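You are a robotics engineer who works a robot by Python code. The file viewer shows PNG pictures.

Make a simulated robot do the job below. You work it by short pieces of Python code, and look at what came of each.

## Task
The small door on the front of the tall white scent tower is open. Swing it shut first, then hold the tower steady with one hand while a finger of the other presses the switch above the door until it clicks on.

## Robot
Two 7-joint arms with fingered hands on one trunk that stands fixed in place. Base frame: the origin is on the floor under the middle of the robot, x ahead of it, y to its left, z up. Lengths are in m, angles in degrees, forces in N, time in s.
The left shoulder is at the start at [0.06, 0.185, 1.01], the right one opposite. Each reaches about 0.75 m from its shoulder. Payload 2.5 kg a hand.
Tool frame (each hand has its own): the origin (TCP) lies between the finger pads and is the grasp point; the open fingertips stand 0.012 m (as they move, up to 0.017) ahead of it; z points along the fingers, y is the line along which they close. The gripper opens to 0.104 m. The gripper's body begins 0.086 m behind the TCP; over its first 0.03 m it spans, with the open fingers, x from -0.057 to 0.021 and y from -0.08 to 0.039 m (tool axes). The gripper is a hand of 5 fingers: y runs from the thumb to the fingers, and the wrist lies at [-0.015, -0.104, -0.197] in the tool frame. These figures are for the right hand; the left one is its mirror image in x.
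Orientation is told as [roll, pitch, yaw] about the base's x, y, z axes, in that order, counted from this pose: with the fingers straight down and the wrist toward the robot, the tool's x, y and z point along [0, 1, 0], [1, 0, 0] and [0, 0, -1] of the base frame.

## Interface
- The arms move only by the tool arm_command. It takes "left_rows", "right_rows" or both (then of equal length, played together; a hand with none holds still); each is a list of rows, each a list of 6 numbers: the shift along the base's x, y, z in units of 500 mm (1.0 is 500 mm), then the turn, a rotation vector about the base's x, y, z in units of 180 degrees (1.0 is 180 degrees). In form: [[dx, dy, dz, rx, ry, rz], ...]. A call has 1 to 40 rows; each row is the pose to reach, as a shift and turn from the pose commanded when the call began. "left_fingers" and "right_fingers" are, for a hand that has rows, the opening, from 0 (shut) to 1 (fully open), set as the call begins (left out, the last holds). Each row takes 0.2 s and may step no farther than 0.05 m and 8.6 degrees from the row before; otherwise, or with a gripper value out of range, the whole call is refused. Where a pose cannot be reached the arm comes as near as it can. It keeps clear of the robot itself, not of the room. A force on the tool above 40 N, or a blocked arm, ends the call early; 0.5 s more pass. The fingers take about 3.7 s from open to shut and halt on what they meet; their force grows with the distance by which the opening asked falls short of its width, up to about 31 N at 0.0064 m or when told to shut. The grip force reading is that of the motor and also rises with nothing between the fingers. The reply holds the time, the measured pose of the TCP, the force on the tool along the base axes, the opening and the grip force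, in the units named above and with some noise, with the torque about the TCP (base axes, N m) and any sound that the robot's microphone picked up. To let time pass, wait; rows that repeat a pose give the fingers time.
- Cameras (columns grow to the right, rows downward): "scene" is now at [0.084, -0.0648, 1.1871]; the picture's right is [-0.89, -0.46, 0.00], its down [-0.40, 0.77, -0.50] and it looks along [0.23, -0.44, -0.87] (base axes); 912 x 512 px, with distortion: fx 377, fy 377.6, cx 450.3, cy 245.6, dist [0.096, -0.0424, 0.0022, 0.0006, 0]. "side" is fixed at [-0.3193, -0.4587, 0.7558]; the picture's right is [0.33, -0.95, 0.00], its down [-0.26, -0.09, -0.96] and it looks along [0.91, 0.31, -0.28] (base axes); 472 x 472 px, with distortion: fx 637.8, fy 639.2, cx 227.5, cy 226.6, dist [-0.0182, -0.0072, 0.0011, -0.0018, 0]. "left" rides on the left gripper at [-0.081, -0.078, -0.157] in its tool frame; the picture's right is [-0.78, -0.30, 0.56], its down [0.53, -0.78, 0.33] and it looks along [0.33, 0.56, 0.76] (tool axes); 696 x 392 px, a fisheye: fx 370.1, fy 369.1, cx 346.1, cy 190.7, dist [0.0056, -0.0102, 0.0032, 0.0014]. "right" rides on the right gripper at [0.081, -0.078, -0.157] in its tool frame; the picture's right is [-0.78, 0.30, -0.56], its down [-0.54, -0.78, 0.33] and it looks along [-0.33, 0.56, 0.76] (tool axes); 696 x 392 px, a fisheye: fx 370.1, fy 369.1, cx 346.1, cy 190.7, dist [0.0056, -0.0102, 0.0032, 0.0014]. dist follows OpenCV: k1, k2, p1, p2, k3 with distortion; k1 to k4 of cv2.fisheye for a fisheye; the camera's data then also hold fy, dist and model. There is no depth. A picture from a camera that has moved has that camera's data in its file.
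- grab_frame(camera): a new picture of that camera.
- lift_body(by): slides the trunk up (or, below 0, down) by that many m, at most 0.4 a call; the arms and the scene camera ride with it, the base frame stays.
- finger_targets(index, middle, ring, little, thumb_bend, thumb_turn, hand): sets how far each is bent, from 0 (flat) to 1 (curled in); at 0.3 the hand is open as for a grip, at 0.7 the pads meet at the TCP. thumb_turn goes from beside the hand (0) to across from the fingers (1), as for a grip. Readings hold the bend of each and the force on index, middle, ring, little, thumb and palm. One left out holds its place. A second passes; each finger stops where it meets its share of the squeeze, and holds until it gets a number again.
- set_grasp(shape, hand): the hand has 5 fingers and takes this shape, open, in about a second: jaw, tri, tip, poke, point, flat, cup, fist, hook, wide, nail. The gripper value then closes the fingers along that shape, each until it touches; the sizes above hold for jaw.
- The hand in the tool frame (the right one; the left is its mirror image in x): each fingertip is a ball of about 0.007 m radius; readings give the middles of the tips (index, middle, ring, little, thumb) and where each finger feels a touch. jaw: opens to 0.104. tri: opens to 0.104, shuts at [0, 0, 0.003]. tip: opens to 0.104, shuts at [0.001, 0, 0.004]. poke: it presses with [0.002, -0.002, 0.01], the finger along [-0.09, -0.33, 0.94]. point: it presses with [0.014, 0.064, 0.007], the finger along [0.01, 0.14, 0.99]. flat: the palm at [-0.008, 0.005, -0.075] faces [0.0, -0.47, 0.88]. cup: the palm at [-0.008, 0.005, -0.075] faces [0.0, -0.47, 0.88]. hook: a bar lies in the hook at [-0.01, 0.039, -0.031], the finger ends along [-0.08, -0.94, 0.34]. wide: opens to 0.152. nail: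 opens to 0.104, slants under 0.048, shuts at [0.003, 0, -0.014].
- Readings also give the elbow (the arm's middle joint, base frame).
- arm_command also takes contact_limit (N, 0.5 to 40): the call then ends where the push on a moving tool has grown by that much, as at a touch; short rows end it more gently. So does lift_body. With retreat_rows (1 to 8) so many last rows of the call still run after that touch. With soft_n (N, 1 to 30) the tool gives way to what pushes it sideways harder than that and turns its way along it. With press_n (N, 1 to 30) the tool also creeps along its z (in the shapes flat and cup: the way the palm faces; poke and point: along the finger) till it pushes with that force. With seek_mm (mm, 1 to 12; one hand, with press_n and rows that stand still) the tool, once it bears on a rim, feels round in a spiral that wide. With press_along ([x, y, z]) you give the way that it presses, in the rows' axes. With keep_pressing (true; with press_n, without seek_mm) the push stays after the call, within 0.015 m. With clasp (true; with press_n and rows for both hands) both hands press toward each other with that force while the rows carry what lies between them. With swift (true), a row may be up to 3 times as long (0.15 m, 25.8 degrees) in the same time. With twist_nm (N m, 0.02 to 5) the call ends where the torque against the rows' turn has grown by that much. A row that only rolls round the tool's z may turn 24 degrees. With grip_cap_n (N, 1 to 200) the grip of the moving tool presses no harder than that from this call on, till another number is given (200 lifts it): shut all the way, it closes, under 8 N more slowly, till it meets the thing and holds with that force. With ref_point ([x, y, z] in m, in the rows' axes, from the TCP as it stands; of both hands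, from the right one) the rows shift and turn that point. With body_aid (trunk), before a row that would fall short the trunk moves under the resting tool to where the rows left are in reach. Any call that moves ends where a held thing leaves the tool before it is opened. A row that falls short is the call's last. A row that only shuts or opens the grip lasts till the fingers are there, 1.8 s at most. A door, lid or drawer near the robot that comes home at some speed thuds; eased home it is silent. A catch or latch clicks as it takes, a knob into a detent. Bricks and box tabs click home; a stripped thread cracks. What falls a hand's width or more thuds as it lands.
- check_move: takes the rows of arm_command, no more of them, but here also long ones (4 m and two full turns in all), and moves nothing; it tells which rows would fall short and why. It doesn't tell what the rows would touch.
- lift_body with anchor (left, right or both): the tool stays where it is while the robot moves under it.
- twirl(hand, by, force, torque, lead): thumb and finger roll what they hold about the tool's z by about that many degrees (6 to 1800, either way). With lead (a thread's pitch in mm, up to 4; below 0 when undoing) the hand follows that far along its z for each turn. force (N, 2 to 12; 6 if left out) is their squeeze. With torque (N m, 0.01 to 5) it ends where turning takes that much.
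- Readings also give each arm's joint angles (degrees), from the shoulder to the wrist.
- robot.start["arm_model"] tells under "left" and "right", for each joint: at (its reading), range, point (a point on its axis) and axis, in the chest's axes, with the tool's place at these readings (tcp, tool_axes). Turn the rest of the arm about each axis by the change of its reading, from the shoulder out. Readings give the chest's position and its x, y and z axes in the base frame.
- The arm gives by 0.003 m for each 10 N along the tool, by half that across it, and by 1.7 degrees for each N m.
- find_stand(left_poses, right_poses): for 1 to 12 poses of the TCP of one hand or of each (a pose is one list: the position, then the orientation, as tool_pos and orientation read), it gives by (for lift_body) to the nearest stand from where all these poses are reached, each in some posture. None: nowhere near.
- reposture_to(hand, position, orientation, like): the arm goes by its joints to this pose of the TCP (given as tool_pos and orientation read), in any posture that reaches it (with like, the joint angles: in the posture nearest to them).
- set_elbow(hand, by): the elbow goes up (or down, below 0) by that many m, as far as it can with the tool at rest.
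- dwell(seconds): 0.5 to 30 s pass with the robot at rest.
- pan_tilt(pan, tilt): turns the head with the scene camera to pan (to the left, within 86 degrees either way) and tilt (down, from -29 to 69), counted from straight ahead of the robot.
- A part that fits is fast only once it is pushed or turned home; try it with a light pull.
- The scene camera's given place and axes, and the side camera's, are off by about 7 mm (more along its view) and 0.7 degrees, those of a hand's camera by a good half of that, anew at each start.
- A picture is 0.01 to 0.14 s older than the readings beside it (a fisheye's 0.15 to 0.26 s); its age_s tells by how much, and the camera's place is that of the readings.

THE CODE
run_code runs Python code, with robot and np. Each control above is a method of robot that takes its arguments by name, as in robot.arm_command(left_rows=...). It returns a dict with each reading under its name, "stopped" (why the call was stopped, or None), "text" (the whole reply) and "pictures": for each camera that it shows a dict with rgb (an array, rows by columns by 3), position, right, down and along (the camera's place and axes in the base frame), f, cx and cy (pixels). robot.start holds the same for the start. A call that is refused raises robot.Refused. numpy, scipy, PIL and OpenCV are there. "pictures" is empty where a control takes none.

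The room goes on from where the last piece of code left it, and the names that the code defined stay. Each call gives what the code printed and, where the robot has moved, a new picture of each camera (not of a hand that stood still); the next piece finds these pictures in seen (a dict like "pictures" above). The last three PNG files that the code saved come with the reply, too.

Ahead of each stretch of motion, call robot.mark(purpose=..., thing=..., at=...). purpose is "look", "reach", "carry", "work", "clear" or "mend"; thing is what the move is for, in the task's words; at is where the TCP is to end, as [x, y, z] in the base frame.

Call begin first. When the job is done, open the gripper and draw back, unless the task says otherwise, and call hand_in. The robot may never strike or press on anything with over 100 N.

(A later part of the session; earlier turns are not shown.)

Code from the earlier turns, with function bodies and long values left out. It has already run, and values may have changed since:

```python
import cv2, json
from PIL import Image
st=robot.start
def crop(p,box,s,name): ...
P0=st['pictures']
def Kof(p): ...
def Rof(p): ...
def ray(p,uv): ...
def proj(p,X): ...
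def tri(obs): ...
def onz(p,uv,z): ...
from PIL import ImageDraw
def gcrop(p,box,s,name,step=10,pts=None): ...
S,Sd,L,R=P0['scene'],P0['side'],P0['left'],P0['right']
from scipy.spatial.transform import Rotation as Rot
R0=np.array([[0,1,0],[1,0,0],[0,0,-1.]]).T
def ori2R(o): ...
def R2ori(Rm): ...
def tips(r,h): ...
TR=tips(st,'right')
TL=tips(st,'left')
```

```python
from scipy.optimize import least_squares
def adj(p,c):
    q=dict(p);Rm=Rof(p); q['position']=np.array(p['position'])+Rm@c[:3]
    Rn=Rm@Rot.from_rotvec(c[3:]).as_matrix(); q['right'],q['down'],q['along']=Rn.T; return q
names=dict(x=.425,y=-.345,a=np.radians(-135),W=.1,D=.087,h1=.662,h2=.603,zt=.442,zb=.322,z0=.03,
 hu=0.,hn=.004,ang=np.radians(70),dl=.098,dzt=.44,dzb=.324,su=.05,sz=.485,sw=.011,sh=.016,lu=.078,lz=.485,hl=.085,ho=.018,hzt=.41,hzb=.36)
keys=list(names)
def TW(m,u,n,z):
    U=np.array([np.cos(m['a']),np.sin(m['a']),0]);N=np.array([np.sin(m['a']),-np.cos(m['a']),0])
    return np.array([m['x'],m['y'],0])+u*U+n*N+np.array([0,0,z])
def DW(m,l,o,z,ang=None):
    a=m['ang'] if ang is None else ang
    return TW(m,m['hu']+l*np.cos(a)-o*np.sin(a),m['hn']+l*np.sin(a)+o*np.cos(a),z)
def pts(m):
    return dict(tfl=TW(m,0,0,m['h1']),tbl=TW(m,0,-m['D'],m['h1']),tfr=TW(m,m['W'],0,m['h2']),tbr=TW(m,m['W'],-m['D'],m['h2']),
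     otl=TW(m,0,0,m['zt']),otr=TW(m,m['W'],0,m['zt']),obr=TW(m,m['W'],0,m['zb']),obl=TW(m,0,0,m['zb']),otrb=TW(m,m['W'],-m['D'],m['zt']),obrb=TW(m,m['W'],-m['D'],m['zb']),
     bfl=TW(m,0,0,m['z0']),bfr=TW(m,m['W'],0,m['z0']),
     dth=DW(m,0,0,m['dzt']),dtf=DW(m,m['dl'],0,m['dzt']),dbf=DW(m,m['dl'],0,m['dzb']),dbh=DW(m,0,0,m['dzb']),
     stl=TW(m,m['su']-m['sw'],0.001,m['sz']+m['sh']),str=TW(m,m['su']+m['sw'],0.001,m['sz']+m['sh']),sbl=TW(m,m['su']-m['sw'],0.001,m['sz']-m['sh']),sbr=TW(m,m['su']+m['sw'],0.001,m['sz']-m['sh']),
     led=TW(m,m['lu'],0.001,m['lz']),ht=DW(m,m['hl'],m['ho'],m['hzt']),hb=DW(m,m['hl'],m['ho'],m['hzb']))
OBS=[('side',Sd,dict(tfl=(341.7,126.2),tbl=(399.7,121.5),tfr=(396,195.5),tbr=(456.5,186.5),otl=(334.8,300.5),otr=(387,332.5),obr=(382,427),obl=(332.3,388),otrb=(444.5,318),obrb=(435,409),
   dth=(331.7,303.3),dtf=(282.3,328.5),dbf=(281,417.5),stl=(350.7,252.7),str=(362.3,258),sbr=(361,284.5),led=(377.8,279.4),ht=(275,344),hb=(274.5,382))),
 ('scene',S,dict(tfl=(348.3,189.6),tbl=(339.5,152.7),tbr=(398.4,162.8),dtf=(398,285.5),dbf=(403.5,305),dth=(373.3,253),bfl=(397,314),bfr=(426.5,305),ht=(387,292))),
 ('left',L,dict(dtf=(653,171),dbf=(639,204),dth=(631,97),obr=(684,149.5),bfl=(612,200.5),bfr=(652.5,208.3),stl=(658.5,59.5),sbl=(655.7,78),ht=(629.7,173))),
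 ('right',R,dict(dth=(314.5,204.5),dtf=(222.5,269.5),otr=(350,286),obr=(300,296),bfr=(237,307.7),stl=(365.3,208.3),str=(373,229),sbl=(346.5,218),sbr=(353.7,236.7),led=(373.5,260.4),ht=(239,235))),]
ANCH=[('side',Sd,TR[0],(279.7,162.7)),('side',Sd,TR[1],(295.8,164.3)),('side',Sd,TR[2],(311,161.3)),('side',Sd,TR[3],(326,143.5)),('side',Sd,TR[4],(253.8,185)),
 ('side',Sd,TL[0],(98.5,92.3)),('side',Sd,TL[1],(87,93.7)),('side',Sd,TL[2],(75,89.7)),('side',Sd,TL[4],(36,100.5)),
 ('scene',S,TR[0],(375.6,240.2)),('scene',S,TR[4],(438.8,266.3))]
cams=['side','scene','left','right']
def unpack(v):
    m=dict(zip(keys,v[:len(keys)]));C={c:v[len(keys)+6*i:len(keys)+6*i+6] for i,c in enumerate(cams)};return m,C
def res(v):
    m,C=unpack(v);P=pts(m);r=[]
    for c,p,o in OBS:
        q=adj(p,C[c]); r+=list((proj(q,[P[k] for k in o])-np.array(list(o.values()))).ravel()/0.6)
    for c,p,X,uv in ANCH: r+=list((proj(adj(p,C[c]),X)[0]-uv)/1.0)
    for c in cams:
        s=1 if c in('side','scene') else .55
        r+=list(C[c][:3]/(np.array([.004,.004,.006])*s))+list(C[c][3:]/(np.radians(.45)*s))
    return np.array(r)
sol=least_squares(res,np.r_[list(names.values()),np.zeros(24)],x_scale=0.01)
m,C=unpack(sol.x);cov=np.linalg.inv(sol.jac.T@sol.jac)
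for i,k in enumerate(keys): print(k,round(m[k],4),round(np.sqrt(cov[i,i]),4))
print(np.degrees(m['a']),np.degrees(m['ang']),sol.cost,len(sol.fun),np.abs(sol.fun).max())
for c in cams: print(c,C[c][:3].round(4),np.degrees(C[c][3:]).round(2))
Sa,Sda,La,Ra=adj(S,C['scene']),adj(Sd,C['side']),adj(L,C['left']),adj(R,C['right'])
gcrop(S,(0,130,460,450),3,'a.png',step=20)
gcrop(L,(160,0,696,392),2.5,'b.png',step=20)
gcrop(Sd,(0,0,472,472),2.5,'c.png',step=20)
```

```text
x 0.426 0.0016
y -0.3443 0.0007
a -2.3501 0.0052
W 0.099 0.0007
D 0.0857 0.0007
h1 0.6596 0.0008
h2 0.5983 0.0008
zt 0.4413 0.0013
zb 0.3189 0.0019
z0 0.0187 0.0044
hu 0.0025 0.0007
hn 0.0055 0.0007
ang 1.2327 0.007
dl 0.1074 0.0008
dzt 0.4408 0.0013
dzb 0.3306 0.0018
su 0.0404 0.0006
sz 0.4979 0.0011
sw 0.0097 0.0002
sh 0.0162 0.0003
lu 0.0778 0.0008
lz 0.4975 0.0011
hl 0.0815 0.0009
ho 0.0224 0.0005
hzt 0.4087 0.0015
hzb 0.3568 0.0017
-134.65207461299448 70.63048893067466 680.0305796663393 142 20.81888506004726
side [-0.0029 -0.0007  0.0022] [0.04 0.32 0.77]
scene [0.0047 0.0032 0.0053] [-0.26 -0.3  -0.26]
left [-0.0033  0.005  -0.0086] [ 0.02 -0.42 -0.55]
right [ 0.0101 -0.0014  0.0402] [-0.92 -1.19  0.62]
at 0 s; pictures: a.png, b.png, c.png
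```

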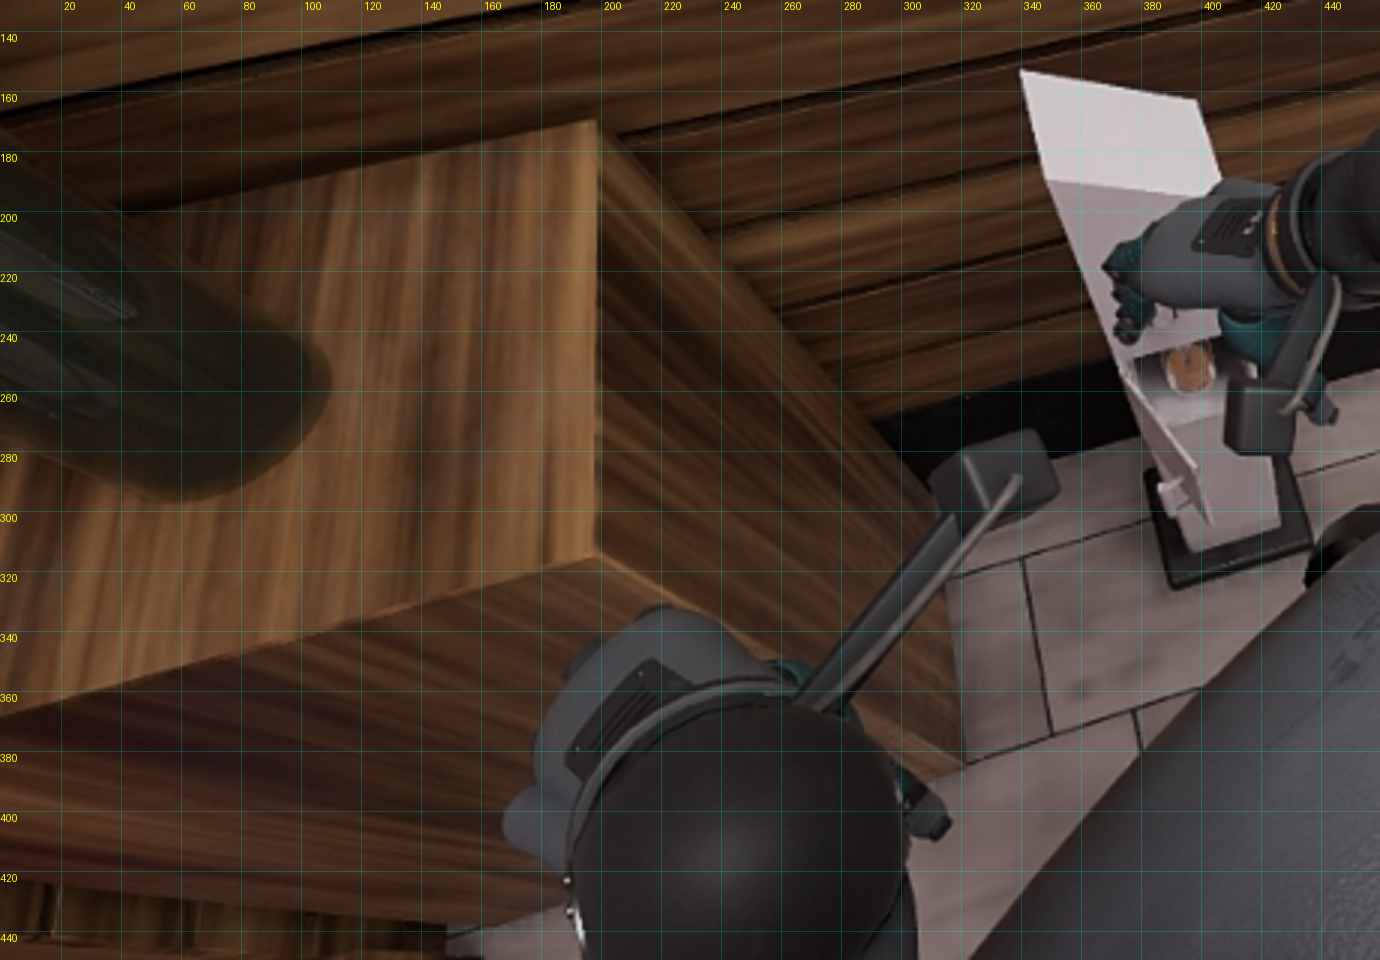

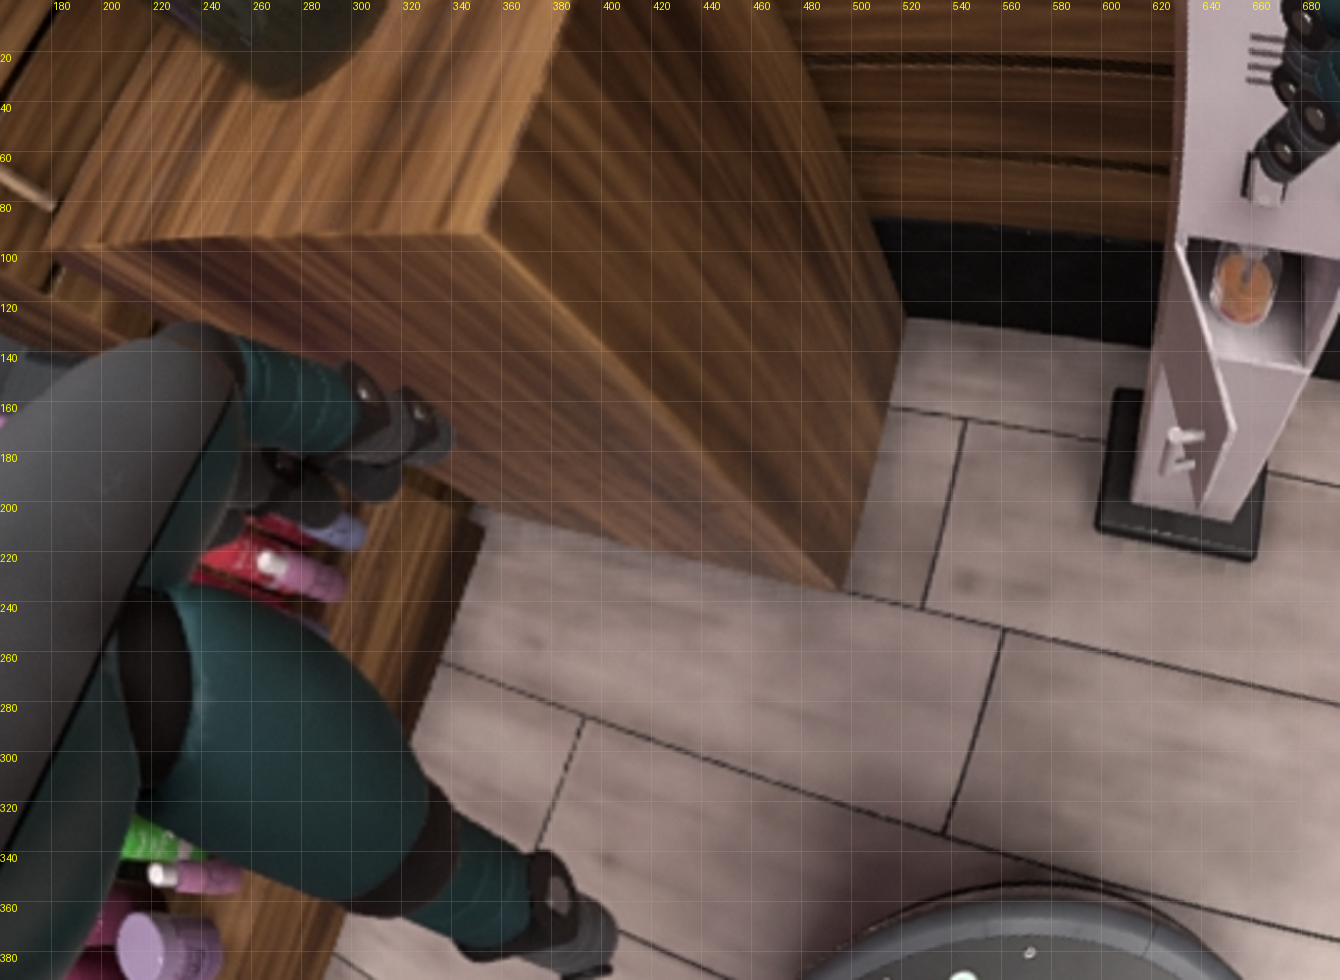

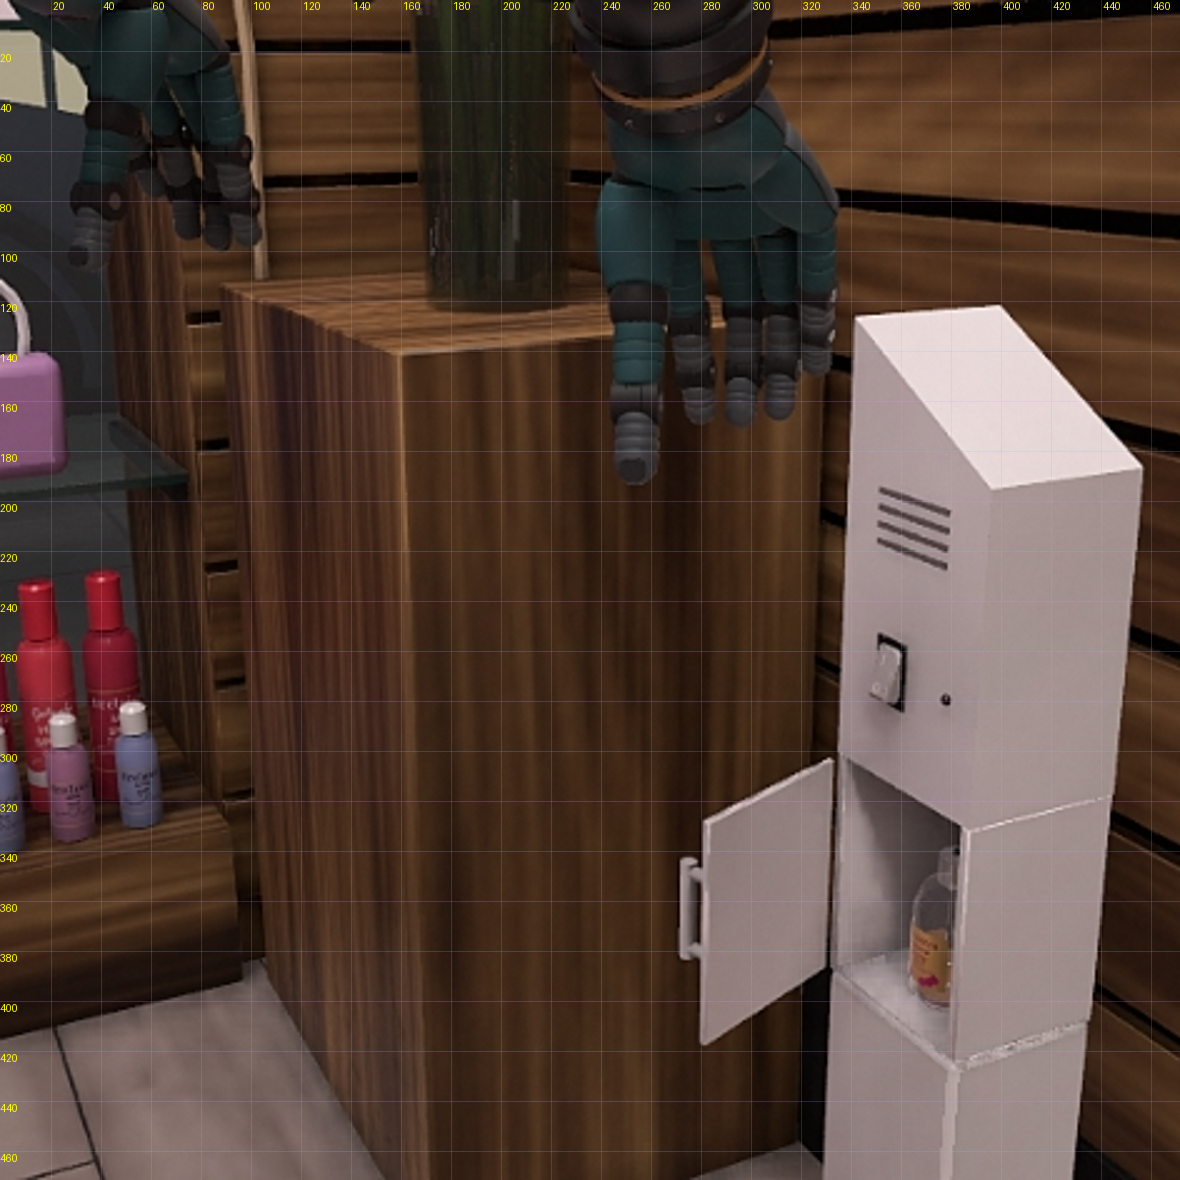

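```python
OBS[3][2].pop('dtf'); OBS[3][2]['dbf']=(222.5,269.5)
sol=least_squares(res,np.r_[list(names.values()),np.zeros(24)],x_scale=0.01,loss='soft_l1')
m,C=unpack(sol.x);cov=np.linalg.inv(sol.jac.T@sol.jac)
for i,k in enumerate(keys): print(k,round(m[k],4),round(np.sqrt(cov[i,i]),4))
print(np.degrees(m['a']),np.degrees(m['ang']),sol.cost,len(sol.fun),np.abs(sol.fun).max())
for c in cams: print(c,C[c][:3].round(4),np.degrees(C[c][3:]).round(2))
P=pts(m)
for c,p,o in OBS:
    print(c,{k:tuple((proj(adj(p,C[c]),P[k])[0]-o[k]).round(1).tolist()) for k in o})
Sa,Sda,La,Ra=adj(S,C['scene']),adj(Sd,C['side']),adj(L,C['left']),adj(R,C['right'])
U=TW(m,1,0,0)-TW(m,0,0,0);N=TW(m,0,1,0)-TW(m,0,0,0);Z=np.array([0,0,1.])
def toT(X): d=np.array(X)-TW(m,0,0,0); return np.stack([d@U,d@N,d[...,2]],-1)
print(U,N)
for n,o in dict(ped_top_front_r=[(Sa,(199,314)),(Sda,(159,141)),(La,(354,93))],ped_top_front_l=[(Sda,(88,113)),(La,(178,99))],
  ped_bot_front_r=[(Sa,(322,384)),(La,(496,236))]).items():
    X,e=tri(o);print(n,X.round(4),toT(X).round(3),e)
for n,X in dict(ped_top_back=onz(Sa,(198,169),.615),wall1=onz(La,(522,126),0),wall2=onz(La,(619,139),0),wall3=onz(La,(694,152),0),wall4=onz(Sa,(800,160),0),vase=onz(Sa,(65,256),.615),vase_edge=onz(Sa,(110,256),.615),
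  b1=onz(La,(597,211),0),b2=onz(La,(661,224),0),b3=onz(La,(605,155),0.02)).items(): print(n,X.round(3),toT(X).round(3))
print(toT([0,0,0]),toT([.06,.185,1]),toT([.06,-.185,1]))
gcrop(R,(200,170,420,330),6,'a.png',pts=proj(Ra,list(P.values())))
```

```text
x 0.4244 0.0018
y -0.3443 0.0008
a -2.3576 0.0059
W 0.0997 0.0008
D 0.0851 0.0008
h1 0.6596 0.0008
h2 0.599 0.0009
zt 0.4421 0.0015
zb 0.32 0.0022
z0 0.0247 0.0049
hu -0.0001 0.0009
hn 0.0052 0.0009
ang 1.2191 0.0086
dl 0.0976 0.001
dzt 0.4401 0.0014
dzb 0.3241 0.0021
su 0.0393 0.0008
sz 0.4981 0.0013
sw 0.0108 0.0003
sh 0.0165 0.0003
lu 0.0798 0.001
lz 0.4986 0.0013
hl 0.0831 0.001
ho 0.0225 0.0006
hzt 0.4076 0.0017
hzb 0.3567 0.0019
-135.08322390671447 69.85080226946403 18.09784117022271 142 2.2487745069143856
side [ 0.0009 -0.0029  0.0022] [-0.15  0.04  0.71]
scene [0.0008 0.0033 0.0135] [-0.31 -0.15  0.26]
left [-0.0002 -0.0004  0.0015] [ 0.06 -0.03 -0.09]
right [0.0005 0.0009 0.0061] [-0.08 -0.03  0.1 ]
side {'tfl': (0.2, -0.0), 'tbl': (-0.3, 0.0), 'tfr': (0.2, -0.2), 'tbr': (-0.0, 0.1), 'otl': (0.4, 0.5), 'otr': (0.3, -0.2), 'obr': (-1.1, 0.5), 'obl': (-0.6, -0.1), 'otrb': (0.0, -0.6), 'obrb': (0.9, -0.1), 'dth': (-0.1, -0.0), 'dtf': (-0.1, 0.1), 'dbf': (-0.2, 0.0), 'stl': (0.1, -0.1), 'str': (-0.1, -0.0), 'sbr': (-0.2, 0.3), 'led': (0.2, -0.1), 'ht': (-0.1, 0.0), 'hb': (-0.1, -0.0)}
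scene {'tfl': (0.2, -0.5), 'tbl': (0.2, 0.2), 'tbr': (-0.2, 0.5), 'dtf': (-0.3, -0.3), 'dbf': (0.3, -0.1), 'dth': (-0.4, -0.0), 'bfl': (-0.5, 0.0), 'bfr': (0.4, -0.2), 'ht': (0.1, 0.3)}
left {'dtf': (-0.1, -0.0), 'dbf': (0.1, -1.0), 'dth': (-0.3, 0.5), 'obr': (0.3, -0.4), 'bfl': (-0.3, -0.1), 'bfr': (0.2, 0.4), 'stl': (0.2, 0.2), 'sbl': (0.0, -0.2), 'ht': (-0.1, 0.2)}
right {'dth': (0.7, 0.3), 'otr': (-0.8, -0.3), 'obr': (0.0, 0.0), 'bfr': (-0.1, -0.1), 'stl': (0.1, 0.0), 'str': (-0.1, -0.0), 'sbl': (0.2, -0.5), 'sbr': (-0.1, 0.2), 'led': (-0.2, 0.0), 'ht': (0.9, -0.0), 'dbf': (-0.3, 0.4)}
[-0.70813313 -0.70607894  0.        ] [-0.70607894  0.70813313  0.        ]
ped_top_front_r [ 0.51   -0.0707  0.6183] [-0.254  0.133  0.618] [array([0.5, 0.7]), array([-0.7,  0.4]), array([-0.1, -2.3])]
ped_top_front_l [0.793  0.2138 0.6207] [-0.655  0.135  0.621] [array([-1., -0.]), array([ 0.6, -0.9])]
ped_bot_front_r [ 0.5038 -0.0736  0.0273] [-0.247  0.136  0.027] [array([ 0.2, -0. ]), array([-0.2, -0.1])]
ped_top_back [ 0.724 -0.279  0.615] [-0.258 -0.166  0.615]
wall1 [ 0.722 -0.278  0.   ] [-0.257 -0.163  0.   ]
wall2 [ 0.54 -0.46  0.  ] [-0.001 -0.164  0.   ]
wall3 [ 0.399 -0.602  0.   ] [ 0.2   -0.165  0.   ]
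wall4 [-0.632 -1.609  0.   ] [ 1.642 -0.15   0.   ]
vase [ 0.774 -0.05   0.615] [-0.455 -0.038  0.615]
vase_edge [ 0.711 -0.081  0.615] [-0.389 -0.016  0.615]
b1 [ 0.43  -0.307  0.   ] [-0.03   0.023  0.   ]
b2 [ 0.317 -0.42  -0.   ] [ 0.129  0.022 -0.   ]
b3 [ 0.522 -0.398  0.02 ] [-0.032 -0.107  0.02 ]
[0.05743457 0.54346756 0.        ] [-0.11567802  0.63210745  1.        ] [0.14557119 0.3700982  1.        ]
at 0 s; pictures: a.png
```

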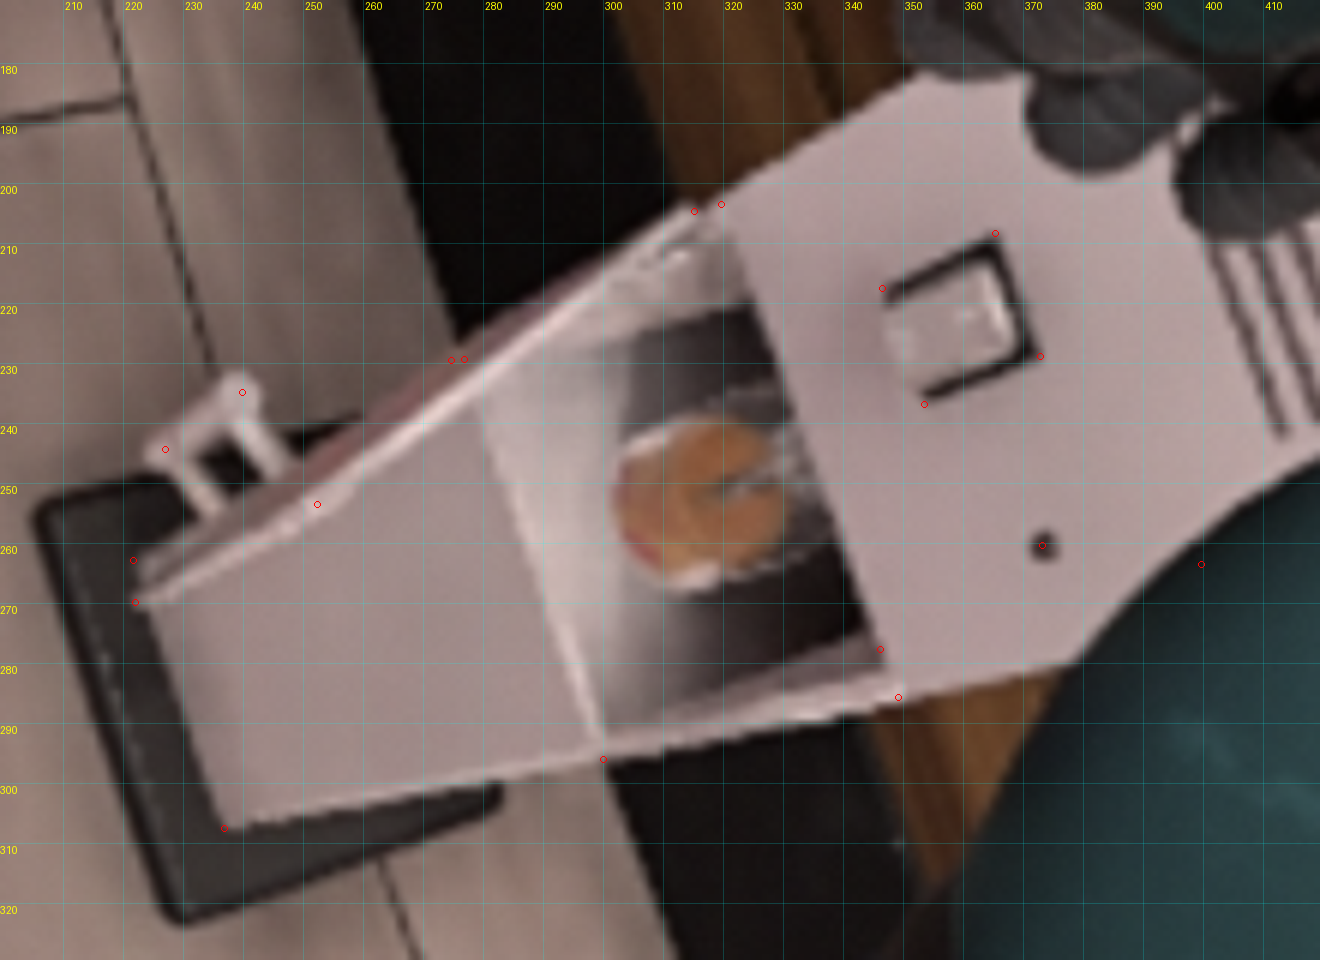

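```python
AM=st['arm_model']
def fk(h,q,chest=np.array([0.0004,-0.0016,1.0109])):
    a=AM[h];Rc=np.eye(3);t=np.zeros(3);Pn=[]
    for i in range(7):
        p=np.array(a['point'][i]);ax=np.array(a['axis'][i]);ax=ax/np.linalg.norm(ax)
        Pn.append(Rc@p+t+chest)
        Ri=Rot.from_rotvec(ax*np.radians(q[i]-a['at'][i])).as_matrix()
        t=t+Rc@(p-Ri@p);Rc=Rc@Ri
    return Rc@np.array(a['tcp'])+t+chest,Rc@np.array(a['tool_axes']).T,np.array(Pn)
def ik(h,pos,Rm,cz,q0=None,marg=2,w=1e-4):
    rg=np.array(AM[h]['range']);q0=np.array(AM[h]['at'] if q0 is None else q0,float)
    ch=np.array([0.0004,-0.0016,cz])
    def f(q):
        p,Rq,_=fk(h,q,ch);return np.r_[p-pos,0.2*Rot.from_matrix(Rq@Rm.T).as_rotvec(),w*np.radians(q-q0)*10]
    s=least_squares(f,np.clip(q0,rg[:,0]+marg+.01,rg[:,1]-marg-.01),bounds=(rg[:,0]+marg,rg[:,1]-marg))
    return s.x,np.linalg.norm(s.fun[:6]),fk(h,s.x,ch)[2]
np.set_printoptions(suppress=True,precision=4,linewidth=160)
tipL=np.array([-0.014,0.063,0.0])
sw=TW(m,m['su'],0.010,0.49)
for cz in (0.75,0.68,0.6):
  for ori in ([0,-50,-70],[0,-50,-60],[0,-65,-65],[30,-45,-90],[45,-35,-110],[30,-55,-90]):
    Rm=ori2R(ori);q,e,Pn=ik('left',sw-Rm@tipL,Rm,cz,[50,-15,-60,60,0,-30,0])
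    fd=Rm@np.array([-.01,.14,.99])
    print(cz,ori,'err',round(e,4),q.round(0),'elb',Pn[3].round(2),'wr',Pn[5].round(2),'ang',np.degrees(np.arccos(-fd@N)).round(0))
def onn(p,uv,n):
    o,d=ray(p,uv);return o+d*(n-toT(o)[1])/(d@N)
for uv in [(527,64),(573,52),(503,143),(625,38)]: print('hook',toT(onn(Sa,uv,-.163)))
for uv in [(497,70),(512,120),(530,142),(477,20)]: print('card',toT(onn(Sa,uv,-.12)),toT(onn(Sa,uv,-.06)))
fr=[robot.grab_frame(camera='right')['pictures']['right']['rgb'].astype(float) for i in range(8)]
av=np.mean(fr,0);crop(np.clip((av-110)*2.2,0,255).astype(np.uint8),(335,198,385,248),16,'a.png')
fr=[robot.grab_frame(camera='side')['pictures']['side']['rgb'].astype(float) for i in range(8)]
av=np.mean(fr,0);crop(np.clip((av-80)*2.2,0,255).astype(np.uint8),(335,243,385,293),16,'b.png')
gcrop(S,(440,0,760,200),4,'c.png',step=20)
```

```text
0.75 [0, -50, -70] err 0.0 [ 38. -11. -77.  58.  14.   7.  20.] elb [0.22 0.11 0.55] wr [ 0.33 -0.11  0.49] ang 40.0
0.75 [0, -50, -60] err 0.0 [ 20. -16. -59.  65.   4.  -2.   5.] elb [0.16 0.09 0.51] wr [ 0.29 -0.13  0.49] ang 35.0
0.75 [0, -65, -65] err 0.0024 [ 37. -21. -89.  33.  43.  39.  -1.] elb [0.21 0.07 0.55] wr [ 0.31 -0.13  0.42] ang 26.0
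0.75 [30, -45, -90] err 0.0 [ 33. -11. -70.  64.   3.  -1.   3.] elb [0.21 0.11 0.53] wr [ 0.32 -0.12  0.5 ] ang 32.0
0.75 [45, -35, -110] err 0.0001 [  27.  -20.  -45.   60.   77.  -29. -108.] elb [0.18 0.08 0.53] wr [ 0.36 -0.11  0.53] ang 32.0
0.75 [30, -55, -90] err 0.0 [ 29. -16. -66.  51.   2.  19.   1.] elb [0.19 0.09 0.53] wr [ 0.32 -0.12  0.46] ang 26.0
0.68 [0, -50, -70] err 0.0 [ 41.  -8. -73.  74.  22.  -8.  15.] elb [0.24 0.13 0.48] wr [ 0.33 -0.11  0.49] ang 40.0
0.68 [0, -50, -60] err 0.0 [ 22. -16. -59.  79.   3. -17.   9.] elb [0.17 0.1  0.45] wr [ 0.29 -0.13  0.49] ang 35.0
0.68 [0, -65, -65] err 0.0 [ 28. -16. -64.  59.   8.  16.  10.] elb [0.19 0.09 0.46] wr [ 0.31 -0.13  0.42] ang 26.0
0.68 [30, -45, -90] err 0.0 [ 39.  -9. -70.  78.   8. -14.   4.] elb [0.23 0.12 0.48] wr [ 0.32 -0.12  0.5 ] ang 32.0
0.68 [45, -35, -110] err 0.0 [ 60.  -6. -87.  73.  16.  -5.   9.] elb [0.29 0.14 0.55] wr [ 0.36 -0.11  0.52] ang 32.0
0.68 [30, -55, -90] err 0.0 [ 32. -12. -66.  70.   4.   2.   4.] elb [0.2  0.11 0.46] wr [ 0.32 -0.12  0.46] ang 26.0
0.6 [0, -50, -70] err 0.0 [ 44. -10. -65.  84.  28. -23.  10.] elb [0.25 0.12 0.42] wr [ 0.33 -0.11  0.49] ang 40.0
0.6 [0, -50, -60] err 0.0 [ 29. -17. -59.  90.   4. -32.  13.] elb [0.19 0.09 0.38] wr [ 0.29 -0.13  0.49] ang 35.0
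0.6 [0, -65, -65] err 0.0 [ 30. -15. -61.  76.  10.  -1.  10.] elb [0.2  0.1  0.38] wr [ 0.31 -0.13  0.42] ang 26.0
0.6 [30, -45, -90] err 0.0 [ 46. -10. -67.  87.  15. -28.   4.] elb [0.25 0.12 0.42] wr [ 0.32 -0.12  0.5 ] ang 32.0
0.6 [45, -35, -110] err 0.0 [ 71.  -5. -84.  81.  30. -14.   4.] elb [0.31 0.14 0.51] wr [ 0.36 -0.11  0.52] ang 32.0
0.6 [30, -55, -90] err 0.0 [ 38. -11. -65.  83.   7. -13.   6.] elb [0.23 0.12 0.4 ] wr [ 0.32 -0.12  0.46] ang 26.0
hook [ 0.3897 -0.163   0.6956]
hook [ 0.4857 -0.163   0.6984]
hook [ 0.3663 -0.163   0.4951]
hook [ 0.5957 -0.163   0.7022]
card [ 0.3072 -0.12    0.7317] [ 0.2789 -0.06    0.7795]
card [ 0.3553 -0.12    0.6056] [ 0.3218 -0.06    0.6671]
card [ 0.4121 -0.12    0.5249] [ 0.3724 -0.06    0.5951]
card [ 0.2634 -0.12    0.8257] [ 0.2399 -0.06    0.8633]
at 0 s; pictures: a.png, b.png, c.png
```

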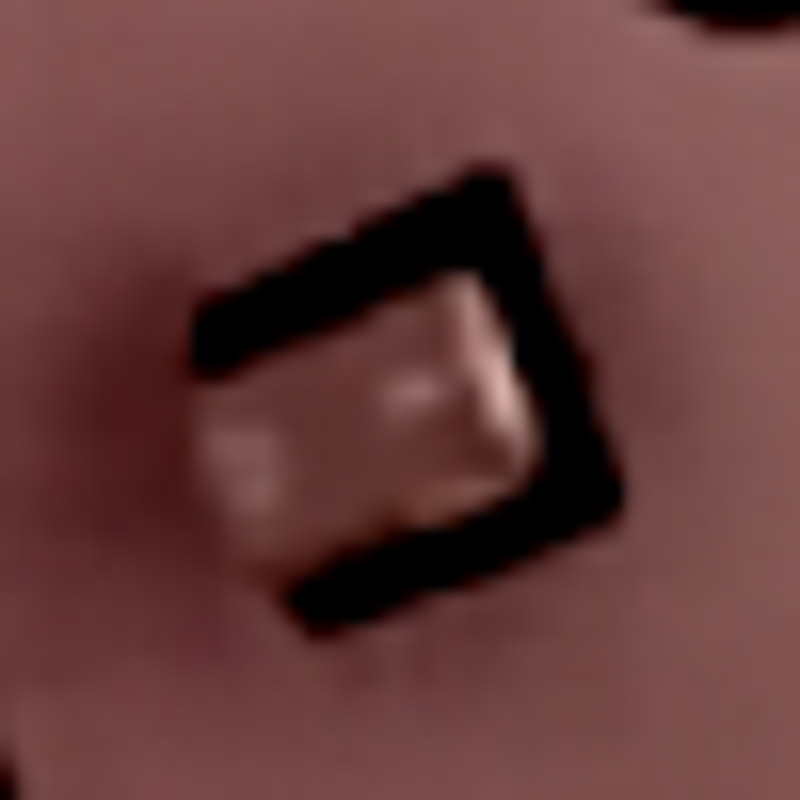

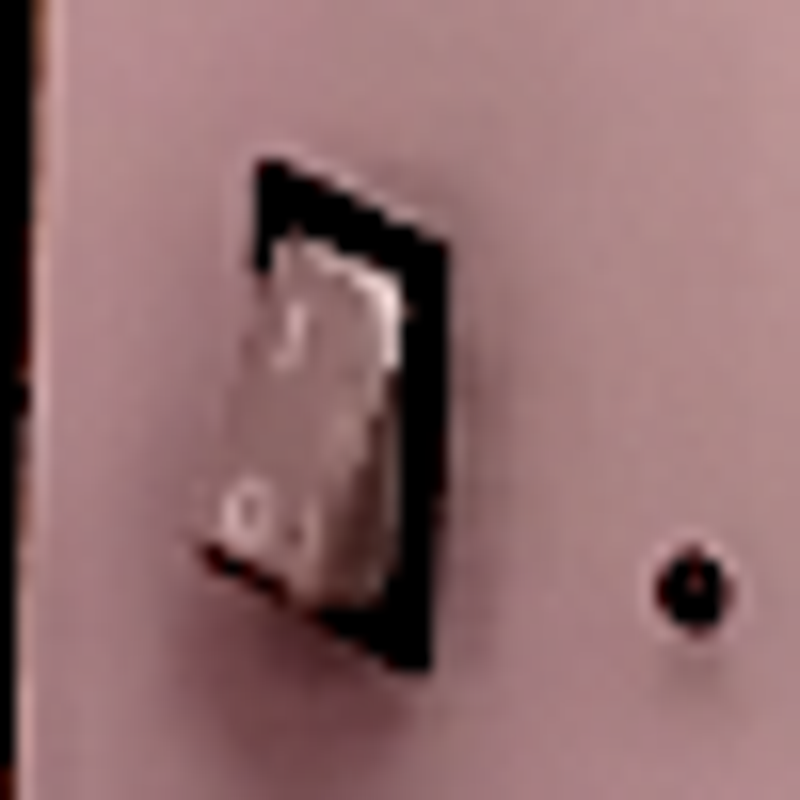

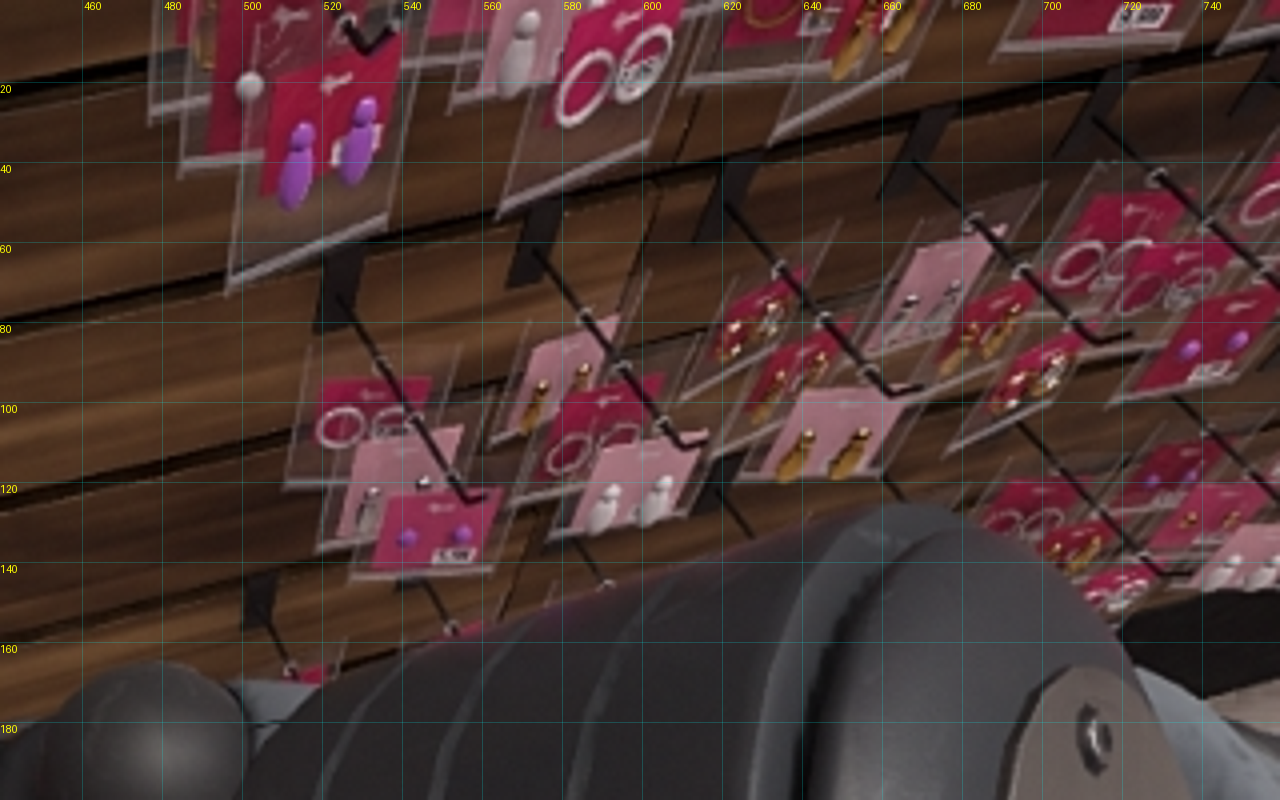

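```python
print('hook tip',toT(onz(Sa,(556,125),.68)))
def gripR(t):
    t=np.radians(t);z=-np.sin(t)*U-np.cos(t)*Z;y=-N;x=np.cross(y,z);return np.c_[x,y,z]
for t,(u,z) in ((31,(.05,.603)),(45,(.062,.594)),(60,(.072,.585)),(90,(.078,.575))):
    Rm=gripR(t);G=TW(m,u,-m['D']/2,z);pre=G-Rm[:,2]*.06
    q=None
    print(t,R2ori(Rm).round(1),G,pre)
    for cz,p in ((1.011,pre),(.9,pre),(.8,pre),(.69,pre),(.69,G)):
        q,e,Pn=ik('right',p,Rm,cz,q);print('  ',cz,round(e,4),q.round(0),'elb',toT(Pn[3]).round(2),'wr',toT(Pn[5]).round(2))
for ori in ([30,-55,-90],[25,-52,-85],[30,-50,-90]):
  Rm=ori2R(ori);fd=Rm@np.array([-.01,.14,.99]);print(ori,'finger',fd,'normal in tool',Rm.T@-N)
  for cz in (.71,.68):
    q=None
    for p in (DW(m,.065,.04,.424),DW(m,.065,.009,.424,.6),DW(m,.065,.009,.424,0),sw):
        q,e,Pn=ik('left',p-Rm@tipL,Rm,cz,q);print('  ',cz,round(e,4),q.round(0),'elb',toT(Pn[3]).round(2),'wr',toT(Pn[5]).round(2))
```

```text
hook tip [ 0.3845 -0.0105  0.68  ]
31 [ 31.    0.  -45.1] [ 0.419  -0.4097  0.603 ] [ 0.3971 -0.4315  0.6544]
   1.011 0.0 [-22.  38.  28. 100.  47. -47.  39.] elb [0.31 0.29 0.81] wr [0.2  0.06 0.82]
   0.9 0.0 [-23.  46.  40. 113.  53. -65.  48.] elb [0.33 0.26 0.73] wr [0.2  0.06 0.82]
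   0.8 0.0 [-18.  58.  49. 116.  62. -80.  54.] elb [0.33 0.22 0.67] wr [0.2  0.06 0.82]
   0.69 0.0 [-11.  75.  54. 109.  74. -90.  59.] elb [0.33 0.18 0.64] wr [0.2  0.06 0.82]
   0.69 0.0 [-14.  72.  46. 114.  68. -81.  65.] elb [0.33 0.19 0.62] wr [0.16 0.06 0.76]
45 [ 45.    0.  -45.1] [ 0.4105 -0.4182  0.594 ] [ 0.3805 -0.4481  0.6364]
   1.011 0.0 [-21.  31.  36.  87.  75. -42.  10.] elb [0.3  0.31 0.79] wr [0.25 0.06 0.77]
   0.9 0.0 [-26.  37.  47. 104.  70. -55.  31.] elb [0.32 0.3  0.71] wr [0.25 0.06 0.77]
   0.8 0.0 [-26.  47.  57. 111.  72. -68.  44.] elb [0.34 0.27 0.64] wr [0.25 0.06 0.77]
   0.69 0.0 [-22.  62.  67. 109.  79. -81.  54.] elb [0.34 0.22 0.59] wr [0.25 0.06 0.77]
   0.69 0.0 [-22.  60.  56. 115.  72. -71.  60.] elb [0.34 0.22 0.57] wr [0.21 0.06 0.72]
60 [ 60.    0.  -45.1] [ 0.4034 -0.4252  0.585 ] [ 0.3667 -0.4619  0.615 ]
   1.011 0.0 [ -8.  23.  52.  65.  90. -59. -18.] elb [0.24 0.3  0.77] wr [0.3  0.06 0.7 ]
   0.9 0.0 [-15.  25.  55.  90.  83. -62.   8.] elb [0.27 0.31 0.67] wr [0.3  0.06 0.7 ]
   0.8 0.0 [-17.  34.  61. 102.  82. -69.  28.] elb [0.3  0.29 0.59] wr [0.3  0.06 0.7 ]
   0.69 0.0 [-16.  48.  68. 106.  84. -77.  45.] elb [0.32 0.25 0.53] wr [0.3  0.06 0.7 ]
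   0.69 0.0 [-14.  44.  57. 112.  76. -69.  50.] elb [0.31 0.25 0.51] wr [0.25 0.06 0.67]
90 [ 90.    0.  -45.1] [ 0.3992 -0.4295  0.575 ] [ 0.3567 -0.4718  0.575 ]
   1.011 0.035 [  9.  33.  70.   9.  98. -79. -47.] elb [0.23 0.23 0.8 ] wr [0.32 0.09 0.6 ]
   0.9 0.0 [  2.  24.  69.  47. 100. -81. -19.] elb [0.22 0.27 0.66] wr [0.34 0.06 0.56]
   0.8 0.0 [ -2.  20.  69.  77.  98. -78.   6.] elb [0.23 0.29 0.55] wr [0.34 0.06 0.56]
   0.69 0.0 [ -3.  26.  71.  95.  95. -76.  29.] elb [0.25 0.28 0.46] wr [0.34 0.06 0.56]
   0.69 0.0 [ -0.  21.  62. 103.  88. -70.  33.] elb [0.22 0.28 0.45] wr [0.28 0.06 0.56]
[30, -55, -90] finger [ 0.4863 -0.7867 -0.38  ] normal in tool [0.3214 0.4062 0.8554]
   0.71 0.0 [ 17.  -1. -56.  69. -28.  21.  25.] elb [-0.17  0.55  0.46] wr [-0.14  0.31  0.39]
   0.71 0.0 [ 15. -14. -55.  58. -30.  21.  17.] elb [-0.11  0.52  0.46] wr [-0.07  0.28  0.39]
   0.71 0.0001 [ 27. -21. -67.  40.   6.  25.  -5.] elb [-0.12  0.47  0.49] wr [-0.06  0.24  0.39]
   0.71 0.0 [ 31. -13. -67.  63.   8.   9.  -2.] elb [-0.16  0.48  0.49] wr [-0.08  0.24  0.46]
   0.68 0.0 [ 20.   2. -59.  78. -30.  14.  31.] elb [-0.18  0.56  0.43] wr [-0.14  0.31  0.39]
   0.68 0.0 [ 17. -11. -58.  67. -32.  13.  24.] elb [-0.13  0.52  0.43] wr [-0.07  0.28  0.39]
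   0.68 0.0 [ 20. -21. -55.  53. -30.  18.  18.] elb [-0.1   0.49  0.45] wr [-0.06  0.24  0.39]
   0.68 0.0 [ 31. -12. -65.  70. -22.   2.  28.] elb [-0.16  0.48  0.46] wr [-0.08  0.24  0.46]
[25, -52, -85] finger [ 0.4772 -0.7579 -0.4447] normal in tool [0.3261 0.4722 0.8189]
   0.71 0.0 [ 19.   2. -60.  75. -30.  12.  32.] elb [-0.18  0.56  0.46] wr [-0.13  0.31  0.41]
   0.71 0.0 [ 16. -11. -58.  65. -33.  12.  25.] elb [-0.12  0.53  0.46] wr [-0.07  0.28  0.41]
   0.71 0.0 [ 20. -21. -56.  49. -24.  16.  15.] elb [-0.1   0.49  0.48] wr [-0.05  0.25  0.41]
   0.71 0.0 [ 30. -12. -66.  68. -16.   0.  23.] elb [-0.16  0.48  0.49] wr [-0.08  0.24  0.48]
   0.68 0.0 [ 23.   5. -64.  83. -30.   5.  38.] elb [-0.2   0.56  0.43] wr [-0.13  0.31  0.41]
   0.68 0.0 [ 19.  -8. -63.  73. -34.   4.  33.] elb [-0.14  0.52  0.43] wr [-0.07  0.28  0.41]
   0.68 0.0 [ 21. -18. -59.  59. -35.   8.  29.] elb [-0.11  0.49  0.45] wr [-0.05  0.25  0.41]
   0.68 0.0 [ 35. -10. -70.  74. -22.  -6.  36.] elb [-0.18  0.48  0.47] wr [-0.08  0.24  0.48]
[30, -50, -90] finger [ 0.4863 -0.7506 -0.4471] normal in tool [0.3403 0.4552 0.8228]
   0.71 0.0 [ 21.   3. -62.  76. -31.  11.  32.] elb [-0.19  0.56  0.46] wr [-0.14  0.31  0.41]
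   0.71 0.0 [ 18. -10. -60.  66. -34.  10.  26.] elb [-0.13  0.52  0.46] wr [-0.08  0.28  0.41]
   0.71 0.0 [ 21. -21. -55.  50. -34.  16.  20.] elb [-0.11  0.48  0.48] wr [-0.06  0.24  0.41]
   0.71 0.0 [ 33. -11. -68.  68. -23.  -0.  31.] elb [-0.17  0.48  0.49] wr [-0.08  0.24  0.48]
   0.68 0.0 [ 25.   6. -66.  83. -31.   4.  38.] elb [-0.21  0.55  0.44] wr [-0.14  0.31  0.41]
   0.68 0.0 [ 22.  -7. -66.  74. -35.   3.  33.] elb [-0.15  0.52  0.44] wr [-0.08  0.28  0.41]
   0.68 0.0 [ 23. -17. -61.  60. -36.   7.  30.] elb [-0.12  0.49  0.45] wr [-0.06  0.24  0.41]
   0.68 0.0 [ 38.  -9. -72.  74. -22.  -7.  37.] elb [-0.19  0.47  0.48] wr [-0.08  0.24  0.48]
at 0 s; pictures: none, as the robot has not moved
```

```python
from scipy.spatial.transform import Slerp
def pose(r,h): return np.array(r[h+'_tool_pos']),ori2R(r[h+'_orientation'])
def rows_of(p0,Rm0,poses): return [list(map(float,np.r_[(p-p0)/.5,Rot.from_matrix(Rm@Rm0.T).as_rotvec()/np.pi])) for p,Rm in poses]
def ease(n): s=np.arange(1,n+1)/n; return .35*s+.65*(3*s**2-2*s**3)
def path(p0,Rm0,p1,Rm1,n,c=None):
    c=(p0+p1)/2 if c is None else c; sl=Slerp([0,1],Rot.from_matrix([Rm0,Rm1]))
    return [((1-s)**2*p0+2*s*(1-s)*c+s*s*p1,sl(min(s,1)).as_matrix()) for s in ease(n)]
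def dtower(X):
    u,n,z=toT(X).T;k=(m['h1']-m['h2'])/m['W']
    d=np.stack([np.maximum(-u,u-m['W']),np.maximum(n,-m['D']-n),(z-m['h1']+k*u)/np.hypot(1,k)],-1);return d.max(-1)
def show(r,hs=('left','right')):
    print('t',r['t'],'stopped',r['stopped'])
    for l in r['text'].split('\n'):
        if not l.startswith(('left_','right_','t:','chest axes')) or l.startswith(hs): print(' ',l)
RG=gripR(31);G=TW(m,.052,-m['D']/2,.600);PRE=G-RG[:,2]*.07
RL=ori2R([25,-52,-85]);DZ=.35
pL=DW(m,.062,.05,.424)-RL@tipL+Z*DZ
pr0,Rr0=pose(st,'right');pl0,Rl0=pose(st,'left')
n=18
PR=path(pr0,Rr0,PRE,RG,n,TW(m,.09,.09,.73));PL=path(pl0,Rl0,pL,RL,n)
hr=np.r_[st['right_fingertips'],[[.081,-.078,-.157],[-.015,-.104,-.197],[-.015,0,-.09]]]
hl=np.array([tipL,[.03,.01,-.02],[-.081,-.078,-.157],[.015,-.104,-.197],[.015,0,-.09]])
for (a,A),(b,B) in zip(PR,PL):
    xr=a+hr@A.T;xl=b+hl@B.T
    print(toT(a).round(3),dtower(xr).min().round(3),np.linalg.norm(xr[:,None]-xl[None],axis=2).min().round(3))
rr=rows_of(pr0,Rr0,PR);lr=rows_of(pl0,Rl0,PL)
print(np.linalg.norm(np.diff(np.array(lr)[:,3:],axis=0),axis=1).max()*180)
print(robot.check_move(left_rows=lr,right_rows=rr)['text'])
lp=[list(p-RL@tipL)+list(R2ori(RL)) for p in (DW(m,.062,.05,.424),DW(m,.062,.006,.424,0),sw)]
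print(robot.find_stand(left_poses=[list(map(float,p)) for p in lp],right_poses=[list(map(float,list(p)+list(R2ori(RG)))) for p in (PRE,PRE,G)])['text'])
```

```text
[0.067 0.129 0.637] 0.058 0.111
[0.069 0.126 0.644] 0.055 0.107
[0.071 0.122 0.651] 0.05 0.105
[0.073 0.116 0.659] 0.052 0.107
[0.075 0.109 0.667] 0.045 0.114
[0.077 0.1   0.674] 0.045 0.125
[0.08  0.091 0.681] 0.043 0.141
[0.082 0.079 0.685] 0.049 0.161
[0.083 0.067 0.688] 0.055 0.182
[0.085 0.054 0.689] 0.058 0.2
[0.086 0.04  0.689] 0.06 0.19
[0.087 0.026 0.686] 0.06 0.182
[0.088 0.011 0.683] 0.058 0.174
[ 0.088 -0.002  0.678] 0.056 0.166
[ 0.088 -0.015  0.673] 0.052 0.159
[ 0.088 -0.027  0.668] 0.049 0.153
[ 0.088 -0.036  0.663] 0.045 0.149
[ 0.088 -0.043  0.66 ] 0.043 0.147
6.5741728283403935
every row is in reach
left fingertips at the last pose, as now bent (base frame): [[0.392, -0.264, 0.77], [0.408, -0.258, 0.775], [0.421, -0.249, 0.783], [0.424, -0.228, 0.795], [0.391, -0.189, 0.68]]
right fingertips at the last pose, as now bent (base frame): [[0.436, -0.472, 0.662], [0.427, -0.483, 0.652], [0.415, -0.495, 0.647], [0.398, -0.509, 0.655], [0.35, -0.393, 0.659]]
by: -0.5
at 0 s; pictures: scene, side
```

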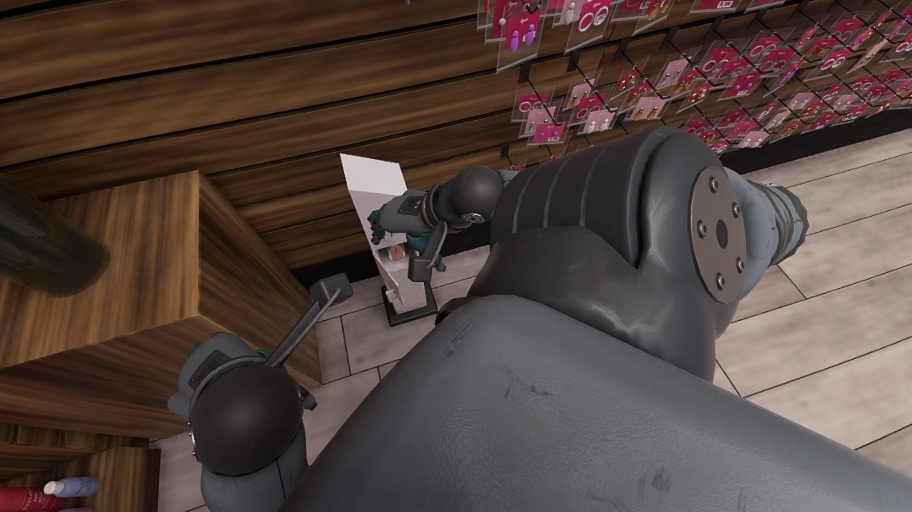

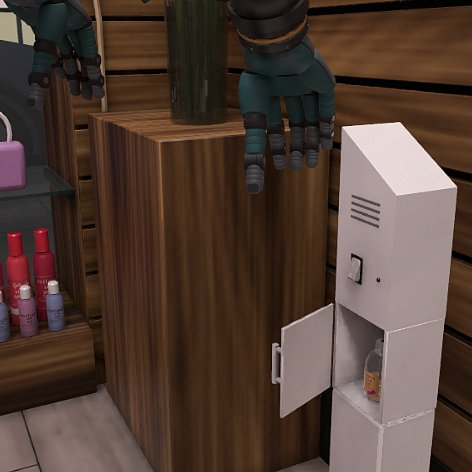

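```python
def fs(h,p,Rm): return robot.find_stand(**{h+'_poses':[list(map(float,list(p)+list(R2ori(Rm))))]})['text']
for ori in ([25,-52,-85],[25,-45,-88],[0,-50,-70],[30,-45,-95],[15,-48,-82]):
    Rm=ori2R(ori);fd=Rm@np.array([-.01,.14,.99])
    print(ori,np.degrees(np.arccos(-fd@N)).round(0),Rm.T@-N,[fs('left',p-Rm@tipL,Rm) for p in (DW(m,.062,.05,.424),DW(m,.062,.004,.424,0),sw-N*.005)])
print(fs('right',PRE,RG),fs('right',G,RG))
```

```text
[25, -52, -85] 29.0 [0.3261 0.4722 0.8189] ['by: -0.4', 'by: -0.5', 'by: -0.4']
[25, -45, -88] 35.0 [0.3983 0.5178 0.7571] ['by: -0.3', 'by: -0.5', 'by: -0.4']
[0, -50, -70] 40.0 [0.4213 0.583  0.6947] ['by: -0.4', 'by: -0.5', 'by: -0.4']
[30, -45, -95] 34.0 [0.435  0.4553 0.7769] ['by: -0.4', 'by: -0.5', 'by: -0.4']
[15, -48, -82] 38.0 [0.4264 0.535  0.7294] ['by: -0.4', 'by: -0.5', 'by: -0.4']
by: 0.0 by: 0.0
at 0 s; pictures: scene, side
```

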